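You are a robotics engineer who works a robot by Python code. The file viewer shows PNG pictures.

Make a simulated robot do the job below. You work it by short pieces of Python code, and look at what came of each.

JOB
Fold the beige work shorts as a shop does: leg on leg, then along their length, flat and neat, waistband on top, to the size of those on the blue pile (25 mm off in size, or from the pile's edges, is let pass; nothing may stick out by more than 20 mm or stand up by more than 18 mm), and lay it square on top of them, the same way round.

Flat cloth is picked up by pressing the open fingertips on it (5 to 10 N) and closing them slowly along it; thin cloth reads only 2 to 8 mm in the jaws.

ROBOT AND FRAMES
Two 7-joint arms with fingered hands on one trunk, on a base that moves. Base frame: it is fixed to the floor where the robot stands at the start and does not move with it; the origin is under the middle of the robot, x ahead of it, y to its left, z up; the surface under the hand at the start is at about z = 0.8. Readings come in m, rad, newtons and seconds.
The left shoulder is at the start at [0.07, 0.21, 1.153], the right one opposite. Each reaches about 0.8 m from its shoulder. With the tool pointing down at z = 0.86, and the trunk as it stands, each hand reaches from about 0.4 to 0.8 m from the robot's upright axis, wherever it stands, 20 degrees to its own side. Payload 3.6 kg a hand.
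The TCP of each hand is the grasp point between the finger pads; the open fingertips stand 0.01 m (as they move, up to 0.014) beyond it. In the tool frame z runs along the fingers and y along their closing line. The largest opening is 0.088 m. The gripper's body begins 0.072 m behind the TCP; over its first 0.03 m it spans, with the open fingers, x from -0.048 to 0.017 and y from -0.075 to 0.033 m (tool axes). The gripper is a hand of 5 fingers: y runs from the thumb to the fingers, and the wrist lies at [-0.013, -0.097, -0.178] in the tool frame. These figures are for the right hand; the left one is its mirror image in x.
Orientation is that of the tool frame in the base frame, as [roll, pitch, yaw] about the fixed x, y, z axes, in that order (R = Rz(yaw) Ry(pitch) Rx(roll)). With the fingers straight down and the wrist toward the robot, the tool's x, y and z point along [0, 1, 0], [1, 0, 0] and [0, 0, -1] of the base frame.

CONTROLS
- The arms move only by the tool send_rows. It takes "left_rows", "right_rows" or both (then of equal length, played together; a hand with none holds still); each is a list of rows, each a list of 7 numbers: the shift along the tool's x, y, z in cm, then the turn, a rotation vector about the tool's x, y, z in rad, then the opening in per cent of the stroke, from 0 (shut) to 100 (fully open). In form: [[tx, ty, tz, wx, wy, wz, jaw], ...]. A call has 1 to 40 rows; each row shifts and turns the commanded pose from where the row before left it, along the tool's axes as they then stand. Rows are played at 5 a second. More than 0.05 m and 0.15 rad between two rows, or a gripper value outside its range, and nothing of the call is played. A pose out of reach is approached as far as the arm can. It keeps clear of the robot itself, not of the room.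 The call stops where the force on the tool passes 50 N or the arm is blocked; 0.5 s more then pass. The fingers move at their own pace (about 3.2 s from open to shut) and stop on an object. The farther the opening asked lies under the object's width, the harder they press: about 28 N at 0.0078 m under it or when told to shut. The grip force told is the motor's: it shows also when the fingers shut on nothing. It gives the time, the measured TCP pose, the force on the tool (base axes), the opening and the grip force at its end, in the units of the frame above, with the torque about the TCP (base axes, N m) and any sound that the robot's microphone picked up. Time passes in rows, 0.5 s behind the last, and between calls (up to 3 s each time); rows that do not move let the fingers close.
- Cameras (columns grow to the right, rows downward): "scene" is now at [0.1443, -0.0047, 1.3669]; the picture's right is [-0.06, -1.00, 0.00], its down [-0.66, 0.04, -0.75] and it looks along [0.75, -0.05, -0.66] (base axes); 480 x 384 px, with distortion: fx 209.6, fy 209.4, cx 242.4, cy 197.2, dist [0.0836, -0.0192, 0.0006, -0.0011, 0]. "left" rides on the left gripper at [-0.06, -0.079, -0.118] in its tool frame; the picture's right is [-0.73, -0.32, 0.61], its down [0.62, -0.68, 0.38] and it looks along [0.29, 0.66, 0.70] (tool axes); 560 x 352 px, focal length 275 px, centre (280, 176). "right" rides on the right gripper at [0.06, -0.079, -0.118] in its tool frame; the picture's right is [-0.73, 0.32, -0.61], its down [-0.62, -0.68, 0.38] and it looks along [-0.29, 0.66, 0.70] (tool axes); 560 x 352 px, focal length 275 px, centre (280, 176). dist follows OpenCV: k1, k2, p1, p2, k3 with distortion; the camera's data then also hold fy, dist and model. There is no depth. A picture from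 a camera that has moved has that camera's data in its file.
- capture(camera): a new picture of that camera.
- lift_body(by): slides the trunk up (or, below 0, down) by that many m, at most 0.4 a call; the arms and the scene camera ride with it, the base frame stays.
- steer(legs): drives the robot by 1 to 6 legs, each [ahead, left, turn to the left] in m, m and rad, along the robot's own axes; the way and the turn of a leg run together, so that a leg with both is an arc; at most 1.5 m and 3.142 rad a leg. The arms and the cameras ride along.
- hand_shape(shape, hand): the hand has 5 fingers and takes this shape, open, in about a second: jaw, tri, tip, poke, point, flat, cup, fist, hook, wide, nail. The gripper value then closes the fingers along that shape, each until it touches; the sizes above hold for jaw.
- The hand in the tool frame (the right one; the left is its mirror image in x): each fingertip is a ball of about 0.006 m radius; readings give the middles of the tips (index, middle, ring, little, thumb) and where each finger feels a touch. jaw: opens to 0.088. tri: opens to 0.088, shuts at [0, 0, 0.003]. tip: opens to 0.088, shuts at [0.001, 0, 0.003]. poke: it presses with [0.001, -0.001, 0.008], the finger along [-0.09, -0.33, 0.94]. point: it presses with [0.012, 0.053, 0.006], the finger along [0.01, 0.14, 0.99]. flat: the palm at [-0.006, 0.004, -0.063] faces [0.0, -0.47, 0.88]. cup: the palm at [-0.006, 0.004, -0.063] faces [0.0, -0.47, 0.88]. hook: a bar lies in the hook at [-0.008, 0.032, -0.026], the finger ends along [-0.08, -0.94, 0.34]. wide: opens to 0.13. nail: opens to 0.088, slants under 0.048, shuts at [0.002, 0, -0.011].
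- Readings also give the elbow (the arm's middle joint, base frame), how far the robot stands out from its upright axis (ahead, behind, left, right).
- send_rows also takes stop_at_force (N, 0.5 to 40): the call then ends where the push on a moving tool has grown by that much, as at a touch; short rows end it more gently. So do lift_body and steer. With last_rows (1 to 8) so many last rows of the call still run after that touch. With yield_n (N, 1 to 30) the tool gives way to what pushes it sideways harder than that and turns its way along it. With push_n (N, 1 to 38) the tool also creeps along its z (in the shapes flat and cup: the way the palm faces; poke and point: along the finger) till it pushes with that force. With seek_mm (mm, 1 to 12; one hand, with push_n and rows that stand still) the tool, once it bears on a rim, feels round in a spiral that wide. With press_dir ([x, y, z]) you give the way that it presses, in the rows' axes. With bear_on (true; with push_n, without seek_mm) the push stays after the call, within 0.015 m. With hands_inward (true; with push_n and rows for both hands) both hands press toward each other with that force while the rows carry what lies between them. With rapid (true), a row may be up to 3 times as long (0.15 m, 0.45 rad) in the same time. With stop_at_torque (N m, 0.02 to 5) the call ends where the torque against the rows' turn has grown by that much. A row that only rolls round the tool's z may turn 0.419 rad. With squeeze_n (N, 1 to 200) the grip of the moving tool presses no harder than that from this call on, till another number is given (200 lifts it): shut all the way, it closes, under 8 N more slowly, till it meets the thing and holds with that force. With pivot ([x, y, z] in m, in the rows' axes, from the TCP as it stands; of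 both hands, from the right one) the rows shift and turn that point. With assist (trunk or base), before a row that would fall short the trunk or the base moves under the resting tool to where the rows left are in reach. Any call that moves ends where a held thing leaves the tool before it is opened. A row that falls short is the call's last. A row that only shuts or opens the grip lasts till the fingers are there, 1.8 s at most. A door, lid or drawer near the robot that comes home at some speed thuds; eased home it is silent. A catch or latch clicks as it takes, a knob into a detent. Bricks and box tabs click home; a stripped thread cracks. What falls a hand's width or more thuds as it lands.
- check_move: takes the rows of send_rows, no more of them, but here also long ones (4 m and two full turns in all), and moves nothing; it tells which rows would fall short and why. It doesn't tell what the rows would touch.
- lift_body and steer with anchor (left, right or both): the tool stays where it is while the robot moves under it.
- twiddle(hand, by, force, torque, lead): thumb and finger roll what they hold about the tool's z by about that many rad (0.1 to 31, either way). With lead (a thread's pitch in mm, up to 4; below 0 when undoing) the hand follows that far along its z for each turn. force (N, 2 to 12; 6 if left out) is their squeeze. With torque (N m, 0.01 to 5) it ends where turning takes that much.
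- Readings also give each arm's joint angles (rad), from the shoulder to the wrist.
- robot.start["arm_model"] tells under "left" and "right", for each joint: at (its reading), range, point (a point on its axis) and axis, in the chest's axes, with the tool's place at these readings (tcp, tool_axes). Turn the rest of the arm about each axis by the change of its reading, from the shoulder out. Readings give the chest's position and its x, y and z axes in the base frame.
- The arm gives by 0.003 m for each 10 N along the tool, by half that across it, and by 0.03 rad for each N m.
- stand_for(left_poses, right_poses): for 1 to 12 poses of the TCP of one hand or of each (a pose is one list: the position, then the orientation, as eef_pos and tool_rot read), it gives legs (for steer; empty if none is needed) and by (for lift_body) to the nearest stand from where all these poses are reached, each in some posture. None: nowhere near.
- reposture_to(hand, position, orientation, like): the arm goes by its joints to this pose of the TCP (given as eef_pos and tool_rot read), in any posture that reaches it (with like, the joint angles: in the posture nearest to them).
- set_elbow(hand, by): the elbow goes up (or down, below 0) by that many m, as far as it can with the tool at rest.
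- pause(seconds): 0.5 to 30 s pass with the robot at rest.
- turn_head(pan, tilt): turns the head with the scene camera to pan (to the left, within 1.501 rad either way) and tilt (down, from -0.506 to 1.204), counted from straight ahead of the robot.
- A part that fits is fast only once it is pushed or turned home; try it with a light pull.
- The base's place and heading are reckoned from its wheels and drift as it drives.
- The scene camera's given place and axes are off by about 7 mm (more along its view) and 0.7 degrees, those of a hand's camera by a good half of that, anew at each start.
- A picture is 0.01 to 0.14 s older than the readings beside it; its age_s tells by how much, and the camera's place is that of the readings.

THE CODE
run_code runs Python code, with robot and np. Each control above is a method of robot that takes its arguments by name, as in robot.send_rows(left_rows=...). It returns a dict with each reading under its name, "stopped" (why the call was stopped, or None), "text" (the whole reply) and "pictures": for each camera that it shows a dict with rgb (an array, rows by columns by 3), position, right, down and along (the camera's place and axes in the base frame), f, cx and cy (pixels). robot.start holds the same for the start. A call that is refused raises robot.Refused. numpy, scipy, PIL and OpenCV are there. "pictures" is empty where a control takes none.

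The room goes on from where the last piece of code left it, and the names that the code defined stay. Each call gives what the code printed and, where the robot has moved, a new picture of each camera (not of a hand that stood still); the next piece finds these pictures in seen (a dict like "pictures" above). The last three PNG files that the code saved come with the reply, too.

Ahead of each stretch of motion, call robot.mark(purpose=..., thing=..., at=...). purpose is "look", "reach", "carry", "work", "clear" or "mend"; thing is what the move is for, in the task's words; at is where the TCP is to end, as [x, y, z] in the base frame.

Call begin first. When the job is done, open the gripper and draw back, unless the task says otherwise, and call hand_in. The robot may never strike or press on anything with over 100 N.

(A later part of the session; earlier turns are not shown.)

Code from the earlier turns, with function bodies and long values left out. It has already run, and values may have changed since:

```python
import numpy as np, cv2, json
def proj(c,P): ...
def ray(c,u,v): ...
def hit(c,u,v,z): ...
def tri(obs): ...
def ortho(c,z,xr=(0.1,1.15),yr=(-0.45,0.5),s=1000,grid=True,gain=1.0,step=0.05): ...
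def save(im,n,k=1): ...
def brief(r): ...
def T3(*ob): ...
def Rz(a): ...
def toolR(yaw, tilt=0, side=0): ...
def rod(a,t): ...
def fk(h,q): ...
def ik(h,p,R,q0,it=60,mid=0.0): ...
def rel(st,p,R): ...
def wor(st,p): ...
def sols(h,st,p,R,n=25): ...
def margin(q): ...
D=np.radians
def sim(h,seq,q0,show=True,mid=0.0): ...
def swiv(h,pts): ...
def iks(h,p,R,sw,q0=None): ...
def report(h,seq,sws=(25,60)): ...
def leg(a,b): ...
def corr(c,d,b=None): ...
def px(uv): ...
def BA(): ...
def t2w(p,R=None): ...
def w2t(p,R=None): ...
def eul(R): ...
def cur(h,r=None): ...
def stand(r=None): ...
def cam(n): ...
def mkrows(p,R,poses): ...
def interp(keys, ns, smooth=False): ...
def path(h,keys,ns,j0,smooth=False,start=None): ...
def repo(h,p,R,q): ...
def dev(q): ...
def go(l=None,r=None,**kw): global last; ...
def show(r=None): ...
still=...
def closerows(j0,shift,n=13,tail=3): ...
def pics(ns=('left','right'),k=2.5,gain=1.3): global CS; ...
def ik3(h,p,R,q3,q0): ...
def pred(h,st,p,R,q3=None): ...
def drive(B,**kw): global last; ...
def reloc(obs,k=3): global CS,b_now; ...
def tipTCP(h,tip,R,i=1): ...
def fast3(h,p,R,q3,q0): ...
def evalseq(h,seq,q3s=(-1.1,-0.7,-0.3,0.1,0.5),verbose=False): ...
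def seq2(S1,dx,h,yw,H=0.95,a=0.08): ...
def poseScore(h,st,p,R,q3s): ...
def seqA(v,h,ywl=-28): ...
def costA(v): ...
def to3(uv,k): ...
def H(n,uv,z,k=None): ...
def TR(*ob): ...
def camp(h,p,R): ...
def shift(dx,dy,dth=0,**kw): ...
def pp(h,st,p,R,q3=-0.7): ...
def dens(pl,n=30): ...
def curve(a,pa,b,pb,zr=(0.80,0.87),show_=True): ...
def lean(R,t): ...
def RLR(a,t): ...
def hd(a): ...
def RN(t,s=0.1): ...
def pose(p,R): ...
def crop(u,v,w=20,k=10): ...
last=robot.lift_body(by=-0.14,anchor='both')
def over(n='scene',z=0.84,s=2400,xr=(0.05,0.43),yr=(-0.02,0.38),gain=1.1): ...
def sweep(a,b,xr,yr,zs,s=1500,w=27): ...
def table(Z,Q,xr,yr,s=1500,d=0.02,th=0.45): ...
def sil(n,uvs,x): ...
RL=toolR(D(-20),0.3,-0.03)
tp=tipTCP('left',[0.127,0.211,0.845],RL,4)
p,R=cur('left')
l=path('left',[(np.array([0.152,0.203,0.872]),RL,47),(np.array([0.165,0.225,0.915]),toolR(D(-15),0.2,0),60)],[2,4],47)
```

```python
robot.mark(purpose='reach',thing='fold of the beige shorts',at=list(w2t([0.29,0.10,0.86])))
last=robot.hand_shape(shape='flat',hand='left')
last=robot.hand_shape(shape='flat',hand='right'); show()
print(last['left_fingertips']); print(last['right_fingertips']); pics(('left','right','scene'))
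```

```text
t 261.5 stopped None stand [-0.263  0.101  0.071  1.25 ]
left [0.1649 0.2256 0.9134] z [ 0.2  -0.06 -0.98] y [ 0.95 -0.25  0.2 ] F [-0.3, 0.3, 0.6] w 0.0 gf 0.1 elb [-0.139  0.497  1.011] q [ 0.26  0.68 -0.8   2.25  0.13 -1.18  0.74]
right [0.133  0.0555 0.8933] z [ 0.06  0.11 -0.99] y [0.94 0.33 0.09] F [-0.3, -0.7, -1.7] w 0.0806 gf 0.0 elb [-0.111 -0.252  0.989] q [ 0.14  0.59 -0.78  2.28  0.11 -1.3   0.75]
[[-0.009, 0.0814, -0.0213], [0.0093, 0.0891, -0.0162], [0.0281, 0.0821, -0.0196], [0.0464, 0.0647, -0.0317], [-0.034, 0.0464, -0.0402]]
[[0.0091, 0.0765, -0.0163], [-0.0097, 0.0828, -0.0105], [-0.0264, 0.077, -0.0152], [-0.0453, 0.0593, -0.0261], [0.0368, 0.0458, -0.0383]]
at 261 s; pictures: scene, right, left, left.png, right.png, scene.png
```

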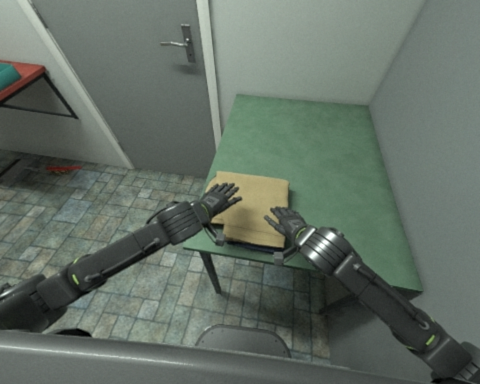

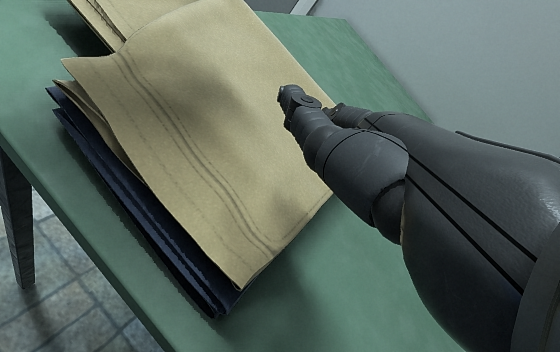

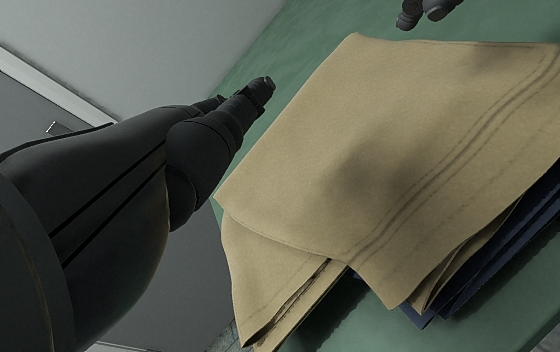

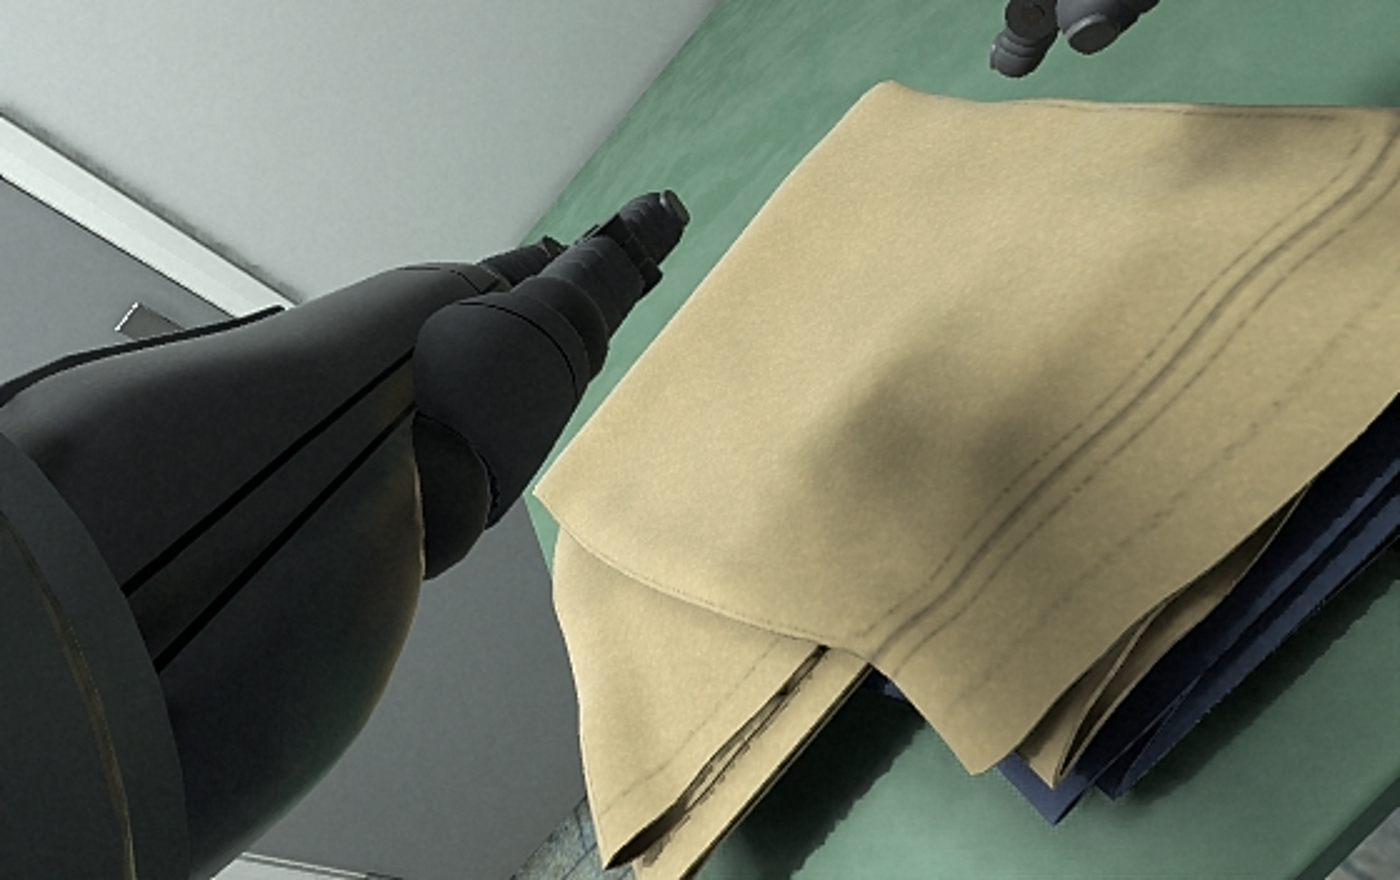

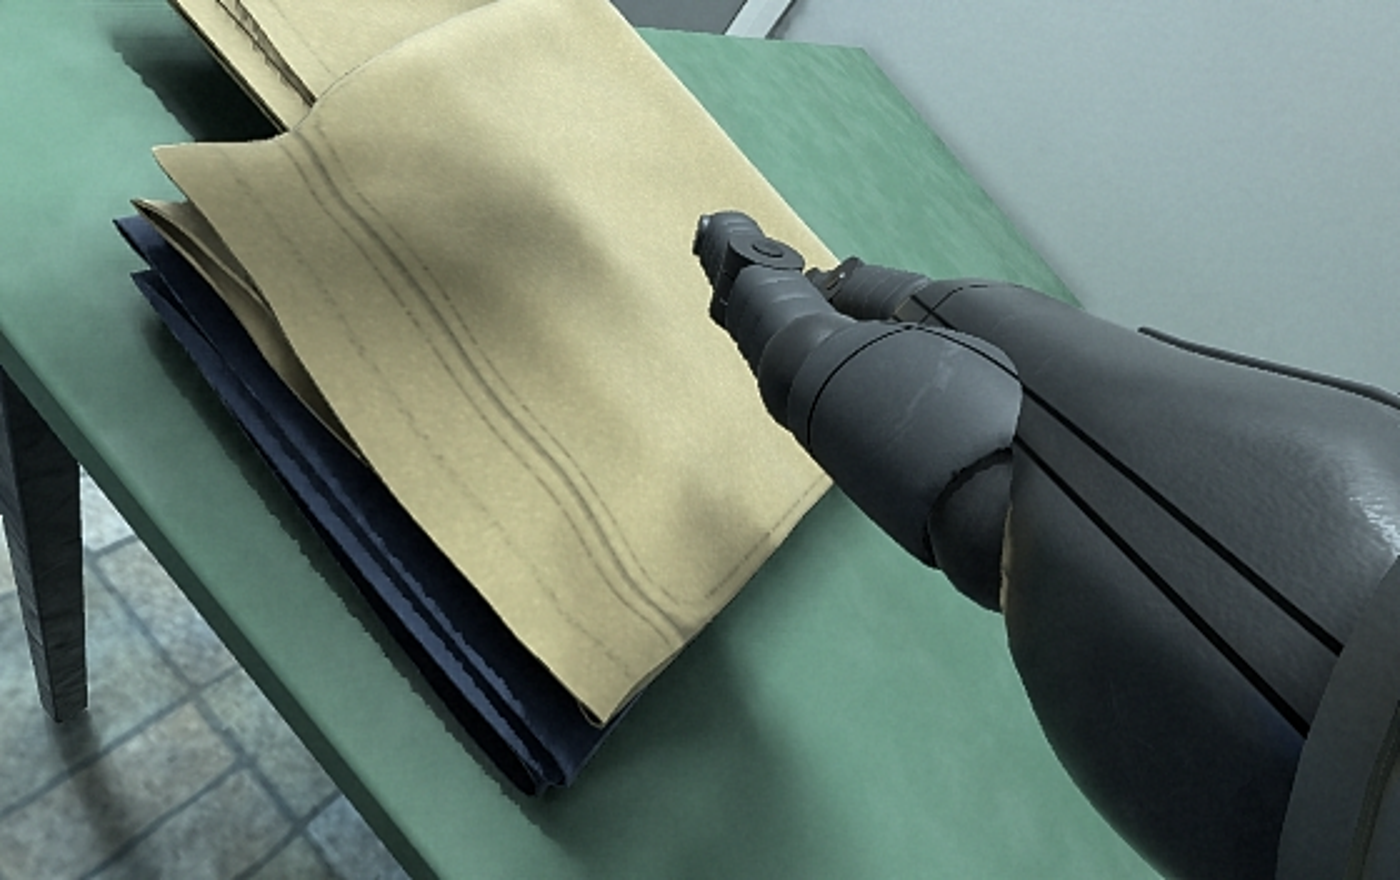

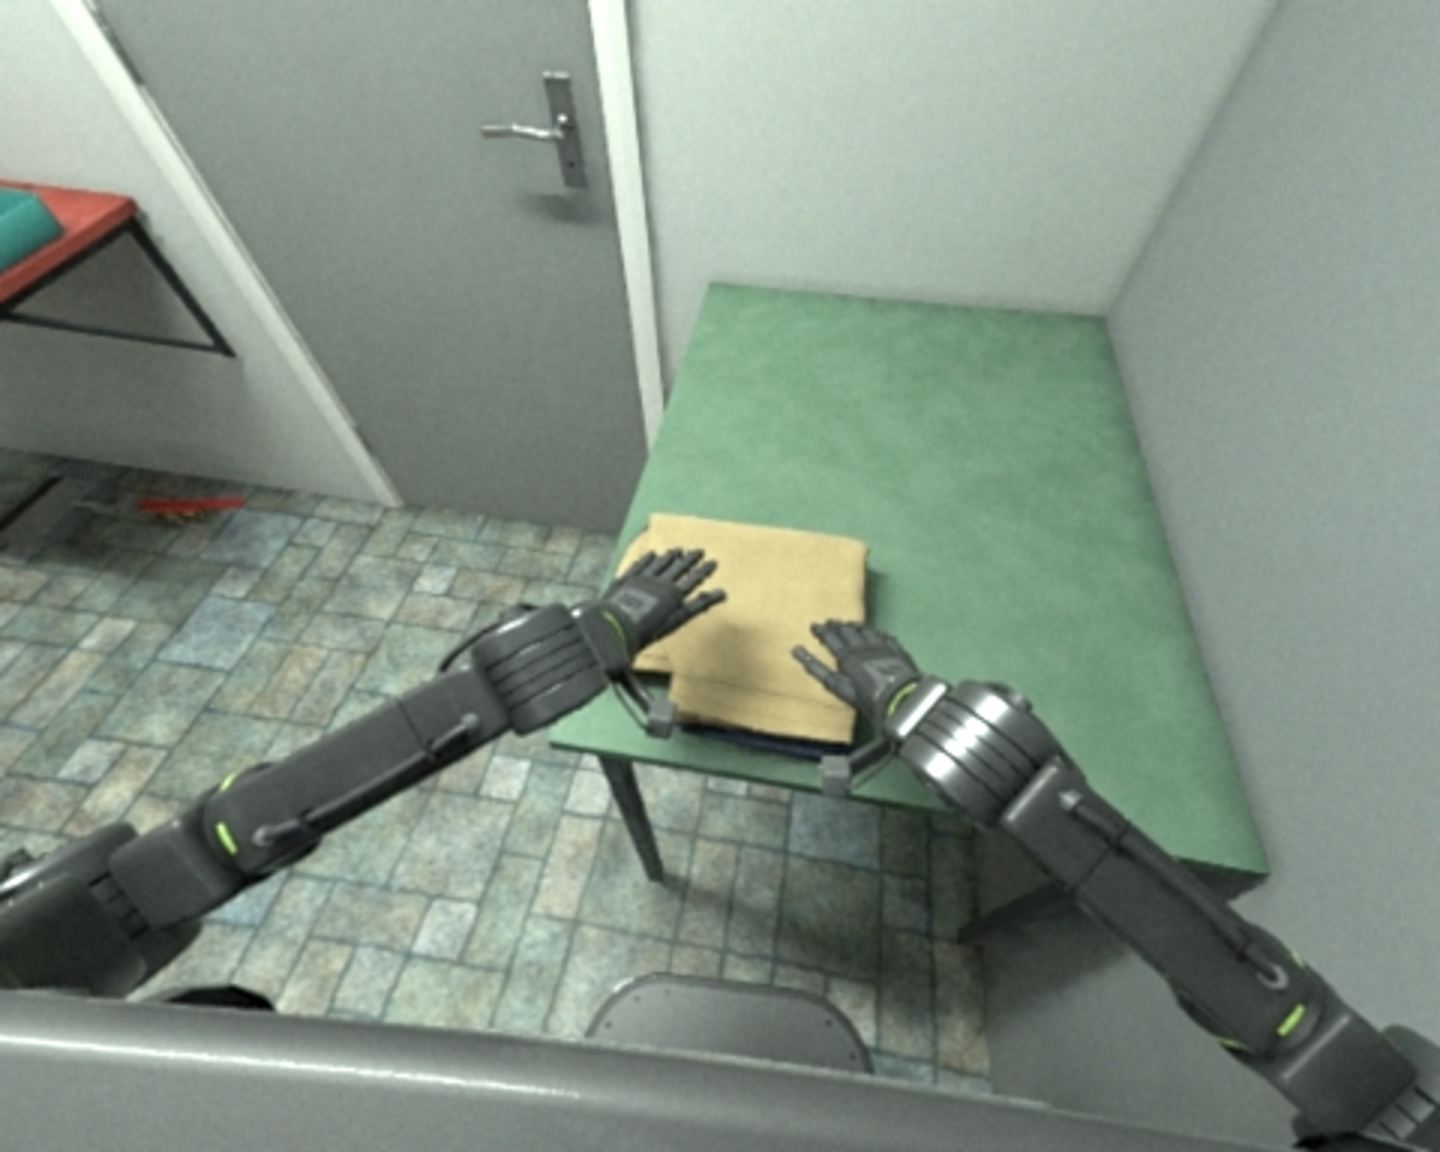

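```python
RF=toolR(0,0.22,0)
Pc=np.array([0,0.05,-0.0386])
def flatTCP(x,y,z,R=RF): return np.array([x,y,z])-R@Pc
tl=flatTCP(0.377,0.258,0.885); tr=flatTCP(0.377,0.080,0.885); print(tl,tr,camp('left',tl,RF),camp('right',tr,RF))
robot.mark(purpose='reach',thing='fold of the beige shorts',at=list(w2t(tr)))
l=path('left',[(np.array([0.27,0.25,0.885]),toolR(D(-6),0.22,0),100),(tl,RF,100)],[5,5],100,smooth=True)
r=path('right',[(np.array([0.255,0.068,0.88]),toolR(D(8),0.19,0.04),100),(tr,RF,100)],[5,5],100,smooth=True)
print(robot.check_move(left_rows=l,right_rows=r)['text'][:60])
go(l,r); show(); pics(('left','right','scene'))
for h in ('left','right'):
    p,R=cur(h); print(h,[np.round(p+R@np.array(t),3) for t in last[h+'_fingertips']])
```

```text
[0.3366 0.258  0.8364] [0.3366 0.08   0.8364] [0.2338 0.198  0.9343] [0.2338 0.14   0.9343]
every row is in reach
left fingertips at the last pose, as n
t 264.1 stopped None stand [-0.261  0.102  0.071  1.25 ]
left [0.3366 0.2581 0.8364] z [ 0.21 -0.   -0.98] y [ 0.98 -0.    0.21] F [-0.4, 0.8, 1.0] w 0.0 gf 0.2 elb [-0.053  0.416  1.005] q [ 0.52  0.36 -0.77  1.44  0.05 -0.91  0.76]
right [0.3363 0.0799 0.8368] z [ 0.21  0.   -0.98] y [0.98 0.   0.21] F [-0.5, -0.1, -0.3] w 0.0 gf 0.0 elb [-0.018 -0.128  0.989] q [ 0.48  0.18 -0.75  1.42 -0.2  -1.06  0.91]
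  + left joints allow a turn about the tool's z of [1.92, -1.047]
  + right joints allow a turn about the tool's z of [0.698, -2.094]
left [array([0.412, 0.249, 0.874]), array([0.42 , 0.267, 0.871]), array([0.413, 0.286, 0.873]), array([0.393, 0.304, 0.881]), array([0.374, 0.224, 0.885])]
right [array([0.412, 0.09 , 0.874]), array([0.419, 0.07 , 0.872]), array([0.413, 0.052, 0.873]), array([0.392, 0.034, 0.88 ]), array([0.374, 0.113, 0.886])]
at 264 s; pictures: scene, right, left, left.png, right.png, scene.png
```

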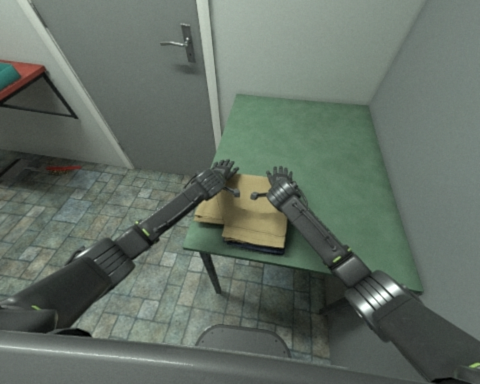

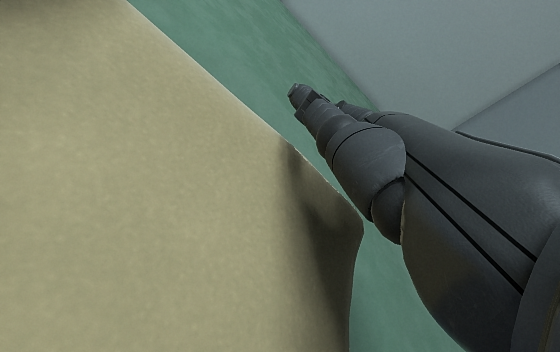

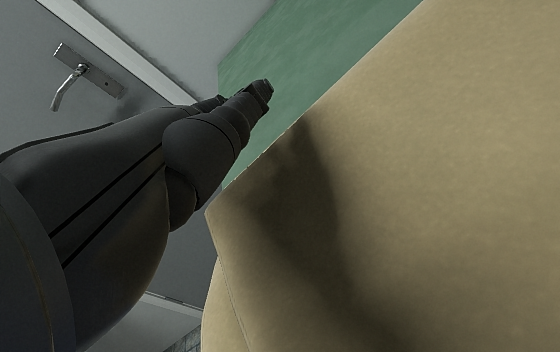

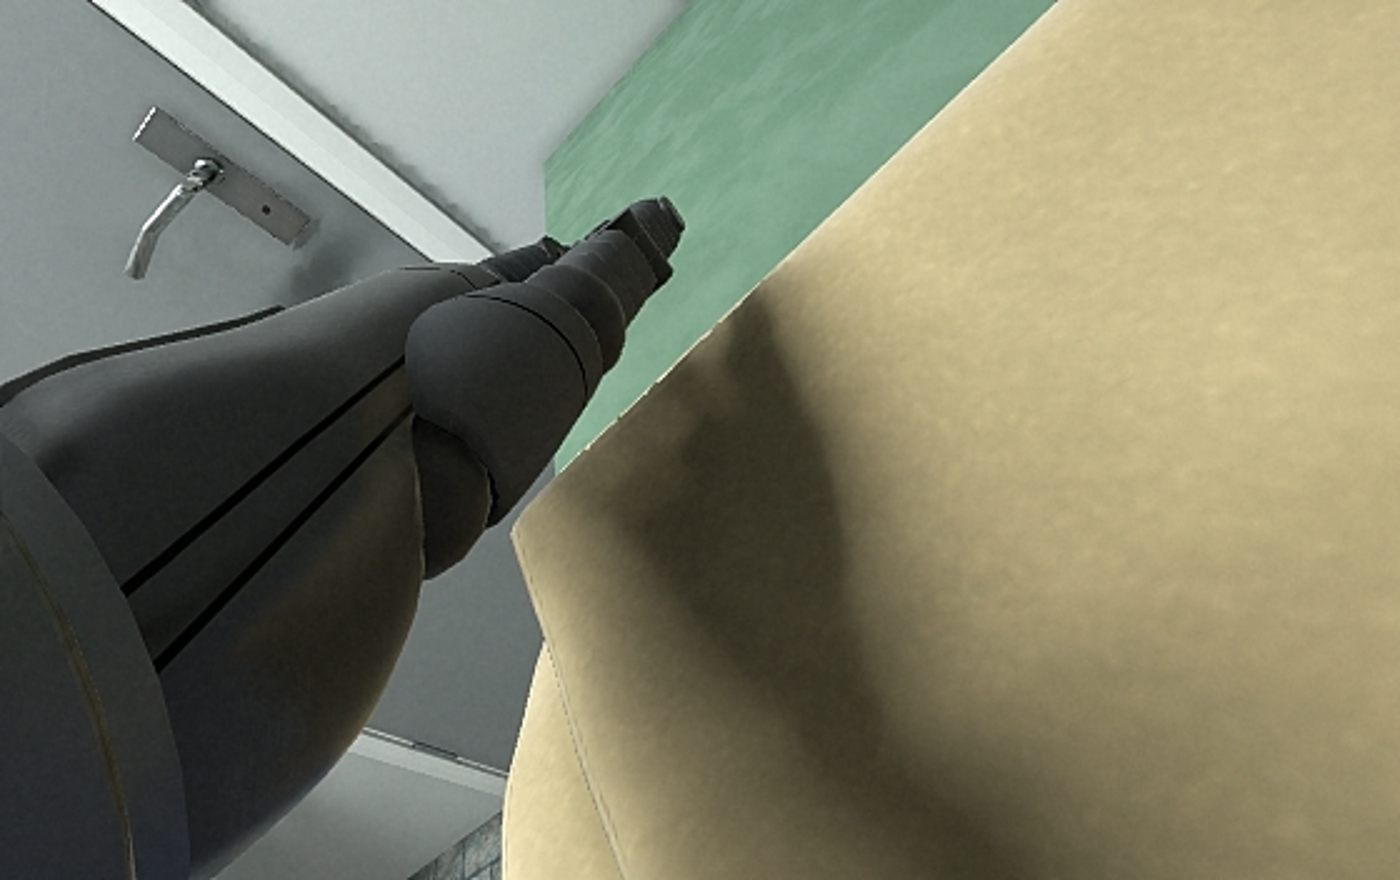

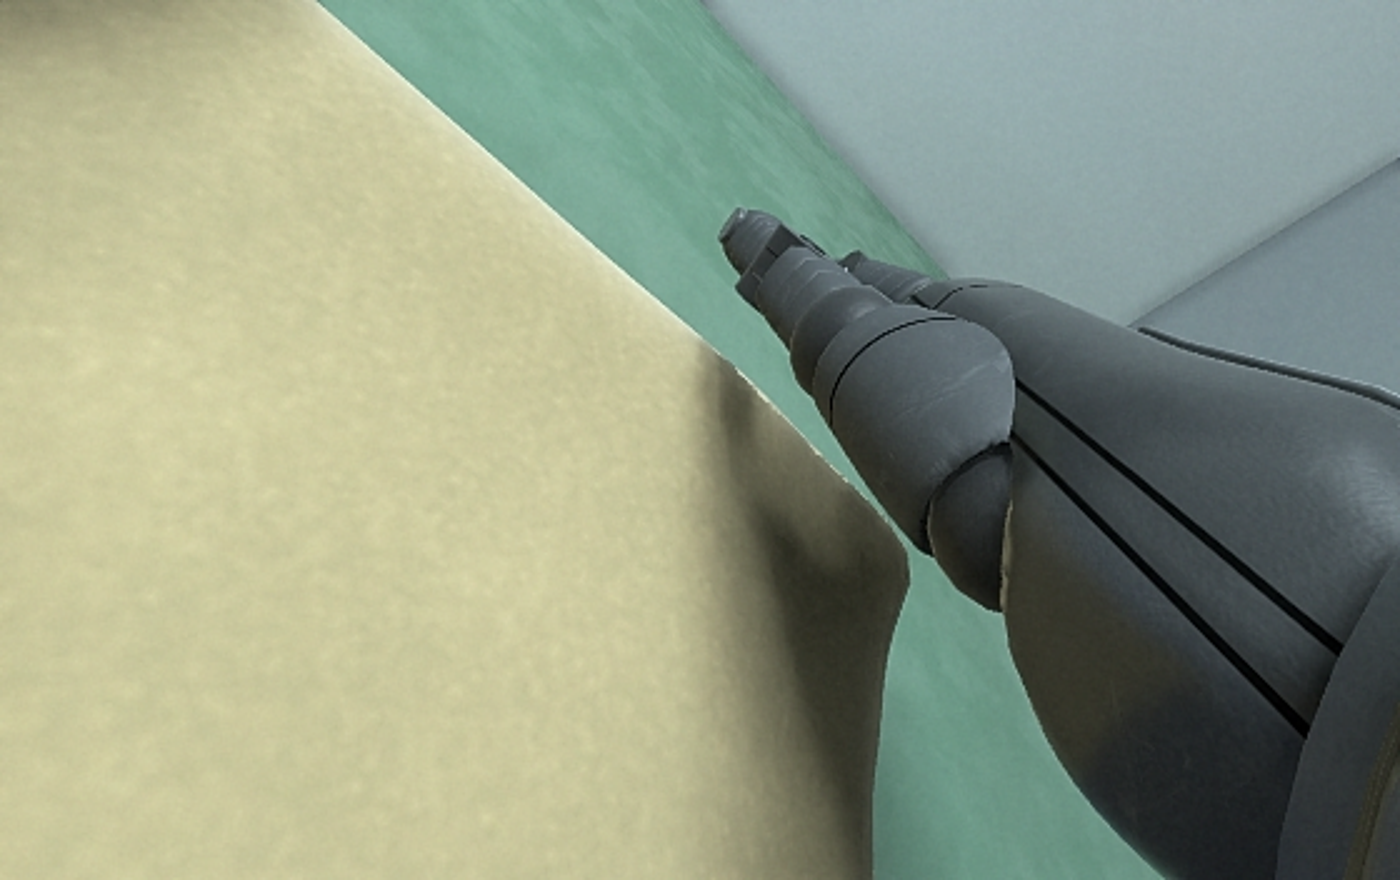

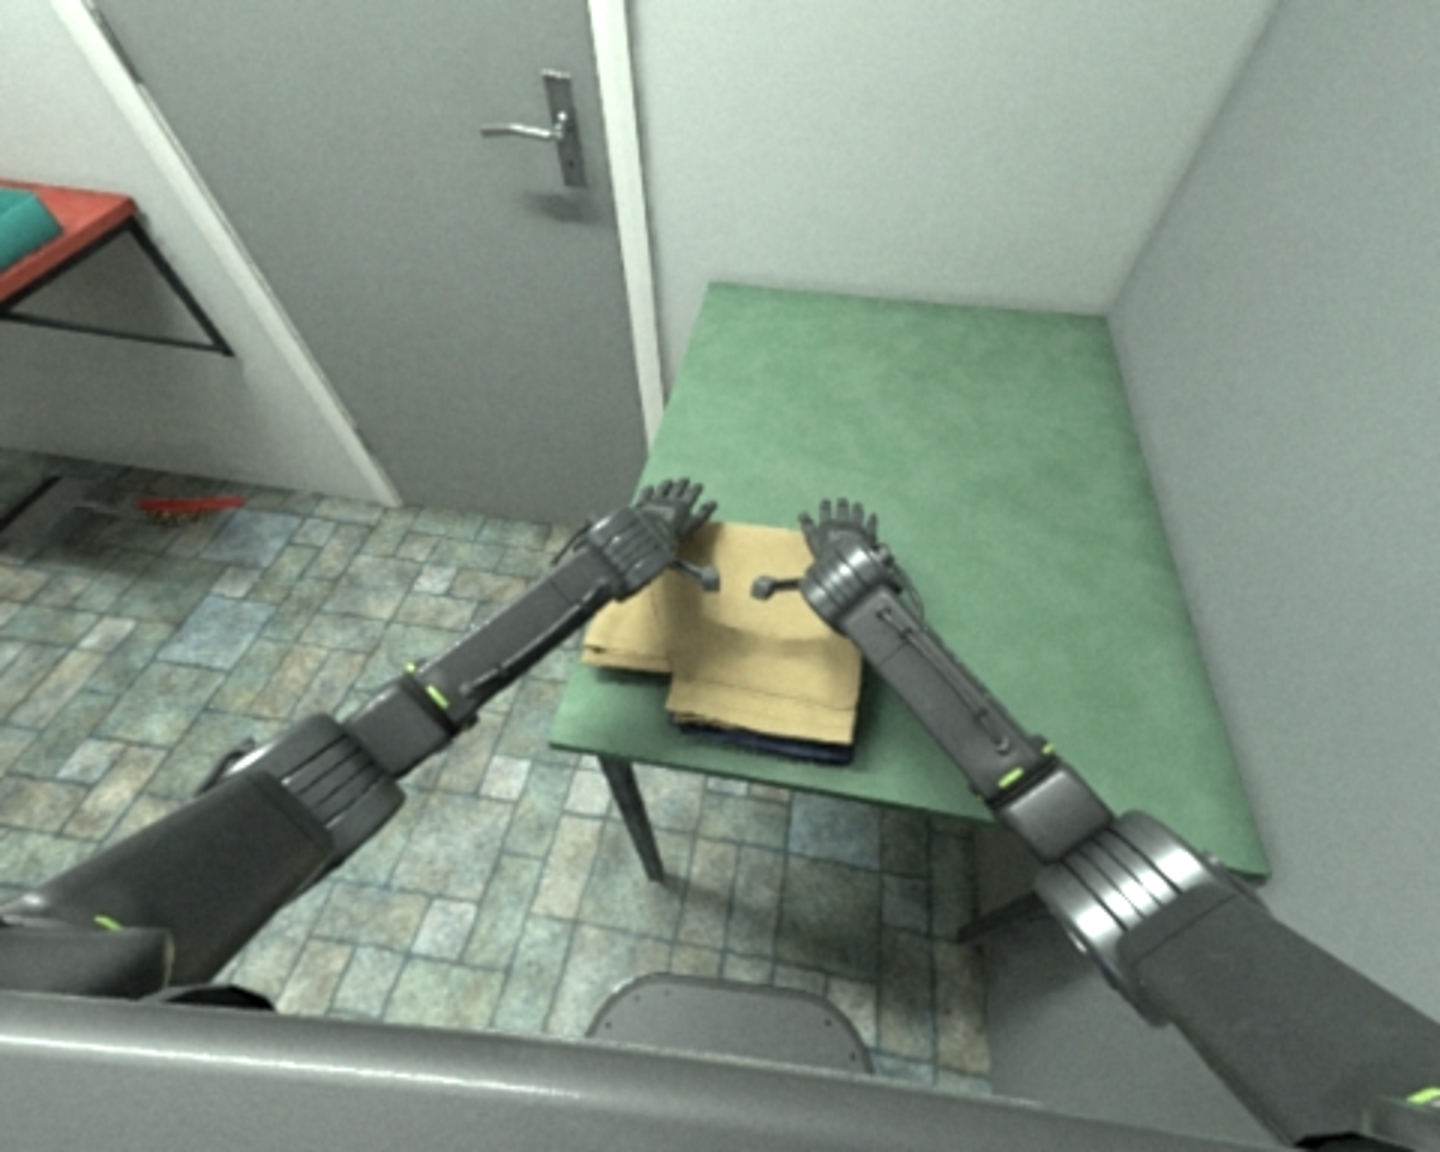

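```python
print('before'); sil('left',[(512,530),(620,415),(760,283),(900,155),(1055,2)],0.375); sil('right',[(320,2),(520,178),(700,340),(850,482),(905,545)],0.375)
CB=dict(CS)
robot.mark(purpose='work',thing='fold of the beige shorts',at=list(w2t(flatTCP(0.377,0.080,0.848))))
l=path('left',[(flatTCP(0.377,0.258,0.857),RF,100)],[4],100); r=path('right',[(flatTCP(0.377,0.080,0.857),RF,100)],[4],100)
go(l,r); show()
dn=[float(v) for v in RF.T@np.array([0,0,-1.0])]
go(still(8,100),still(8,100),push_n=14,press_dir=dn); show(); pics(('left','right'))
for h in ('left','right'):
    p,R=cur(h); print(h,np.round(p+R@Pc,3),[np.round(p+R@np.array(t),3) for t in last[h+'_fingertips']])
```

```text
before
left (512, 530) [0.375 0.307 0.853] elev 29
left (620, 415) [0.375 0.261 0.857] elev 28
left (760, 283) [0.375 0.214 0.858] elev 28
left (900, 155) [0.375 0.175 0.858] elev 28
left (1055, 2) [0.375 0.136 0.859] elev 27
right (320, 2) [0.375 0.206 0.859] elev 28
right (520, 178) [0.375 0.159 0.86 ] elev 28
right (700, 340) [0.375 0.107 0.861] elev 28
right (850, 482) [0.375 0.054 0.86 ] elev 28
right (905, 545) [0.375 0.028 0.857] elev 29
t 265.5 stopped None stand [-0.261  0.102  0.071  1.25 ]
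left [0.3366 0.258  0.8084] z [ 0.22  0.   -0.98] y [ 0.98 -0.    0.22] F [-0.2, 0.3, 1.4] w 0.0 gf 0.0 elb [-0.055  0.407  1.   ] q [ 0.5   0.33 -0.78  1.35 -0.   -0.83  0.78]
right [0.3369 0.0795 0.8076] z [ 0.22 -0.   -0.97] y [0.97 0.   0.22] F [0.0, 0.3, 0.8] w 0.0 gf 0.0 elb [-0.023 -0.121  0.986] q [ 0.46  0.16 -0.76  1.32 -0.26 -0.98  0.96]
  + left joints allow a turn about the tool's z of [0.698, -1.222]
  + right joints allow a turn about the tool's z of [0.873, -1.92]
t 267.8 stopped None stand [-0.264  0.102  0.071  1.25 ]
left [0.3377 0.2577 0.7936] z [ 0.23 -0.   -0.97] y [0.97 0.   0.23] F [2.8, -1.4, 8.6] w 0.0 gf 0.0 elb [-0.055  0.399  0.997] q [ 0.49  0.3  -0.77  1.28 -0.04 -0.76  0.8 ]
right [0.3363 0.0826 0.7945] z [ 0.24  0.01 -0.97] y [0.97 0.01 0.24] F [-0.9, 4.2, 9.9] w 0.0806 gf 0.1 elb [-0.025 -0.117  0.985] q [ 0.46  0.14 -0.76  1.26 -0.29 -0.91  0.99]
  + left_mean force [1.17, -0.13, 4.57]
  + right_mean force [-0.32, 1.6, 6.08]
  + left joints allow a turn about the tool's z of [0.698, -1.571]
  + right joints allow a turn about the tool's z of [0.873, -1.047]
left [0.378 0.258 0.843] [array([0.412, 0.249, 0.833]), array([0.421, 0.267, 0.83 ]), array([0.413, 0.286, 0.831]), array([0.393, 0.304, 0.839]), array([0.374, 0.223, 0.845])]
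right [0.376 0.083 0.844] [array([0.41 , 0.093, 0.833]), array([0.419, 0.074, 0.831]), array([0.412, 0.055, 0.832]), array([0.391, 0.037, 0.839]), array([0.372, 0.118, 0.844])]
at 268 s; pictures: scene, right, left, left.png, right.png
```

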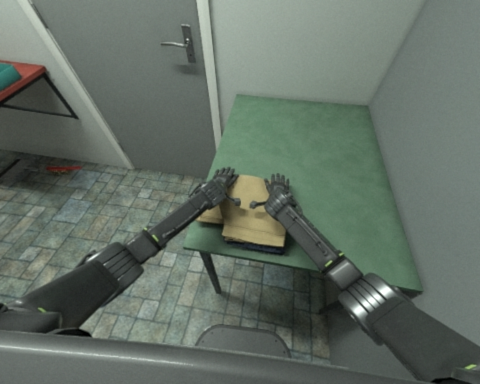

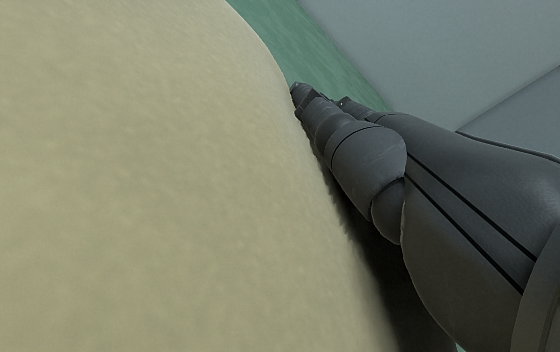

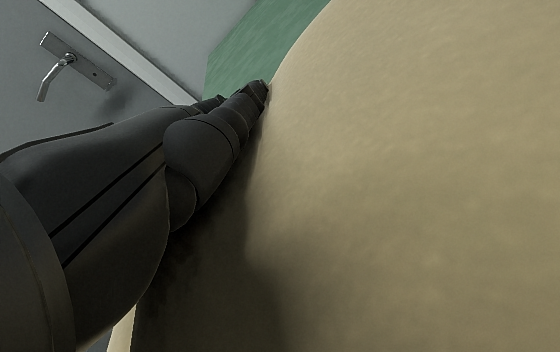

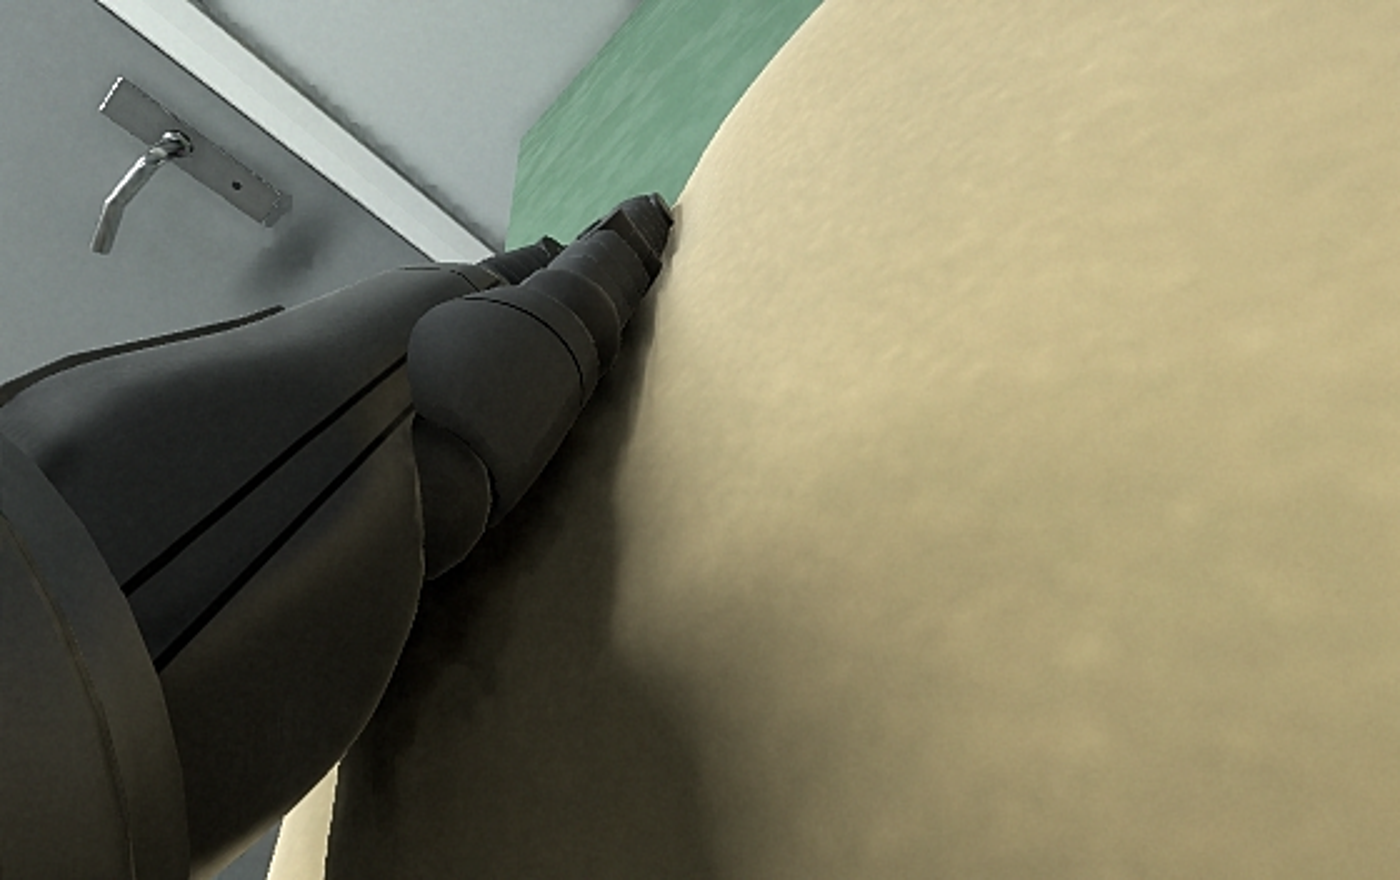

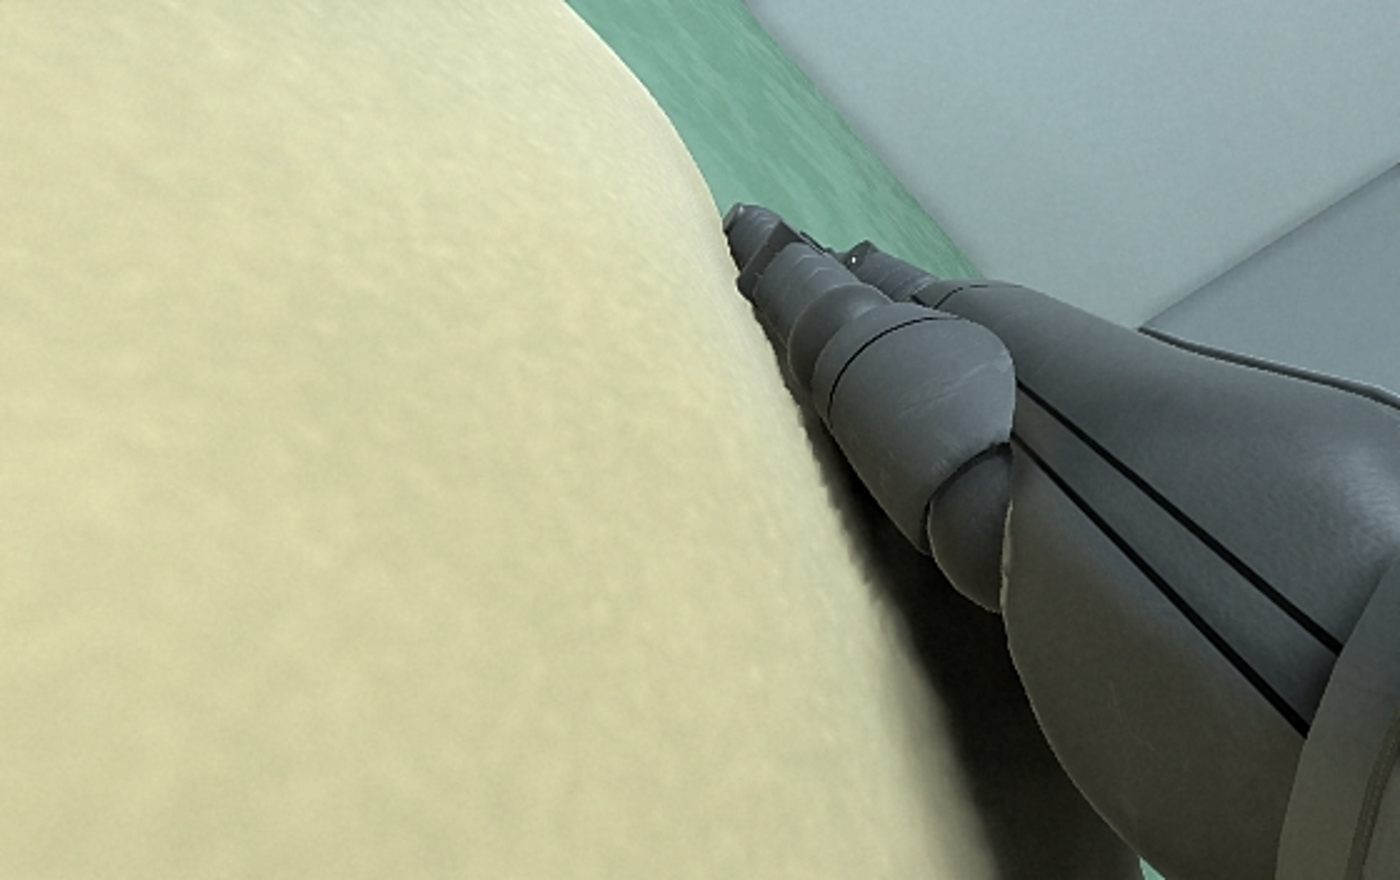

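```python
l=path('left',[(tl,RF,100)],[4],100); r=path('right',[(tr,RF,100)],[4],100)
go(l,r); show(); pics(('left','right'))
def outline(n,rows):
    rgb=CS[n]['rgb'].astype(float); be=(rgb[...,0]-rgb[...,1]>-3)&(rgb[...,0]-rgb[...,2]>12)
    out=[]
    for v in rows:
        idx=np.where(cv2.erode(be.astype(np.uint8),np.ones((1,3)))[v]>0)[0]
        if len(idx)==0: continue
        u=idx.min()-1.5 if n=='left' else idx.max()+1.5
        c=CS[n]['position']; d=hit(CS[n],u,v,0.85)-c; q=c+d*(0.375-c[0])/d[0]; out.append((round(q[1],3),round(q[2],4)))
    return out
for nm,C in (('before',CB),('after',dict(CS))):
    keep=CS; CS=C
    print(nm,'L',outline('left',range(5,215,20))); print(nm,'R',outline('right',range(5,225,20))); CS=keep
```

```text
t 269.7 stopped None stand [-0.261  0.102  0.071  1.25 ]
left [0.3359 0.2588 0.8321] z [ 0.21  0.01 -0.98] y [ 0.98 -0.    0.21] F [0.0, 0.7, 0.1] w 0.0 gf 0.1 elb [-0.053  0.413  1.003] q [ 0.51  0.35 -0.76  1.43  0.03 -0.91  0.75]
right [0.3378 0.0771 0.8308] z [ 0.2  -0.01 -0.98] y [ 0.98 -0.01  0.2 ] F [-0.6, 0.2, -1.0] w 0.0806 gf 0.1 elb [-0.018 -0.124  0.989] q [ 0.48  0.16 -0.74  1.4  -0.21 -1.06  0.9 ]
  + left joints allow a turn about the tool's z of [1.92, -1.047]
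  + right joints allow a turn about the tool's z of [0.698, -2.094]
before L [(np.float64(0.139), np.float64(0.8592)), (np.float64(0.151), np.float64(0.8589)), (np.float64(0.164), np.float64(0.8585)), (np.float64(0.178), np.float64(0.8582)), (np.float64(0.192), np.float64(0.8578)), (np.float64(0.208), np.float64(0.8579)), (np.float64(0.224), np.float64(0.857)), (np.float64(0.241), np.float64(0.8566)), (np.float64(0.26), np.float64(0.8561)), (np.float64(0.28), np.float64(0.8557)), (np.float64(0.3), np.float64(0.8546))]
before R [(np.float64(0.205), np.float64(0.8582)), (np.float64(0.193), np.float64(0.8582)), (np.float64(0.179), np.float64(0.8585)), (np.float64(0.166), np.float64(0.8581)), (np.float64(0.151), np.float64(0.8585)), (np.float64(0.135), np.float64(0.8593)), (np.float64(0.117), np.float64(0.8601)), (np.float64(0.101), np.float64(0.8593)), (np.float64(0.081), np.float64(0.8597)), (np.float64(0.063), np.float64(0.8578)), (np.float64(0.047), np.float64(0.8506))]
after L [(np.float64(0.141), np.float64(0.8544)), (np.float64(0.154), np.float64(0.855)), (np.float64(0.167), np.float64(0.8549)), (np.float64(0.18), np.float64(0.8548)), (np.float64(0.195), np.float64(0.8543)), (np.float64(0.209), np.float64(0.8533)), (np.float64(0.225), np.float64(0.8522)), (np.float64(0.243), np.float64(0.8525)), (np.float64(0.263), np.float64(0.8542)), (np.float64(0.282), np.float64(0.8531)), (np.float64(0.301), np.float64(0.8498))]
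after R [(np.float64(0.199), np.float64(0.8537)), (np.float64(0.186), np.float64(0.8542)), (np.float64(0.173), np.float64(0.8551)), (np.float64(0.159), np.float64(0.8549)), (np.float64(0.146), np.float64(0.8543)), (np.float64(0.132), np.float64(0.8532)), (np.float64(0.116), np.float64(0.8529)), (np.float64(0.097), np.float64(0.8544)), (np.float64(0.078), np.float64(0.8556)), (np.float64(0.06), np.float64(0.8539)), (np.float64(0.046), np.float64(0.8439))]
at 270 s; pictures: scene, right, left, left.png, right.png
```

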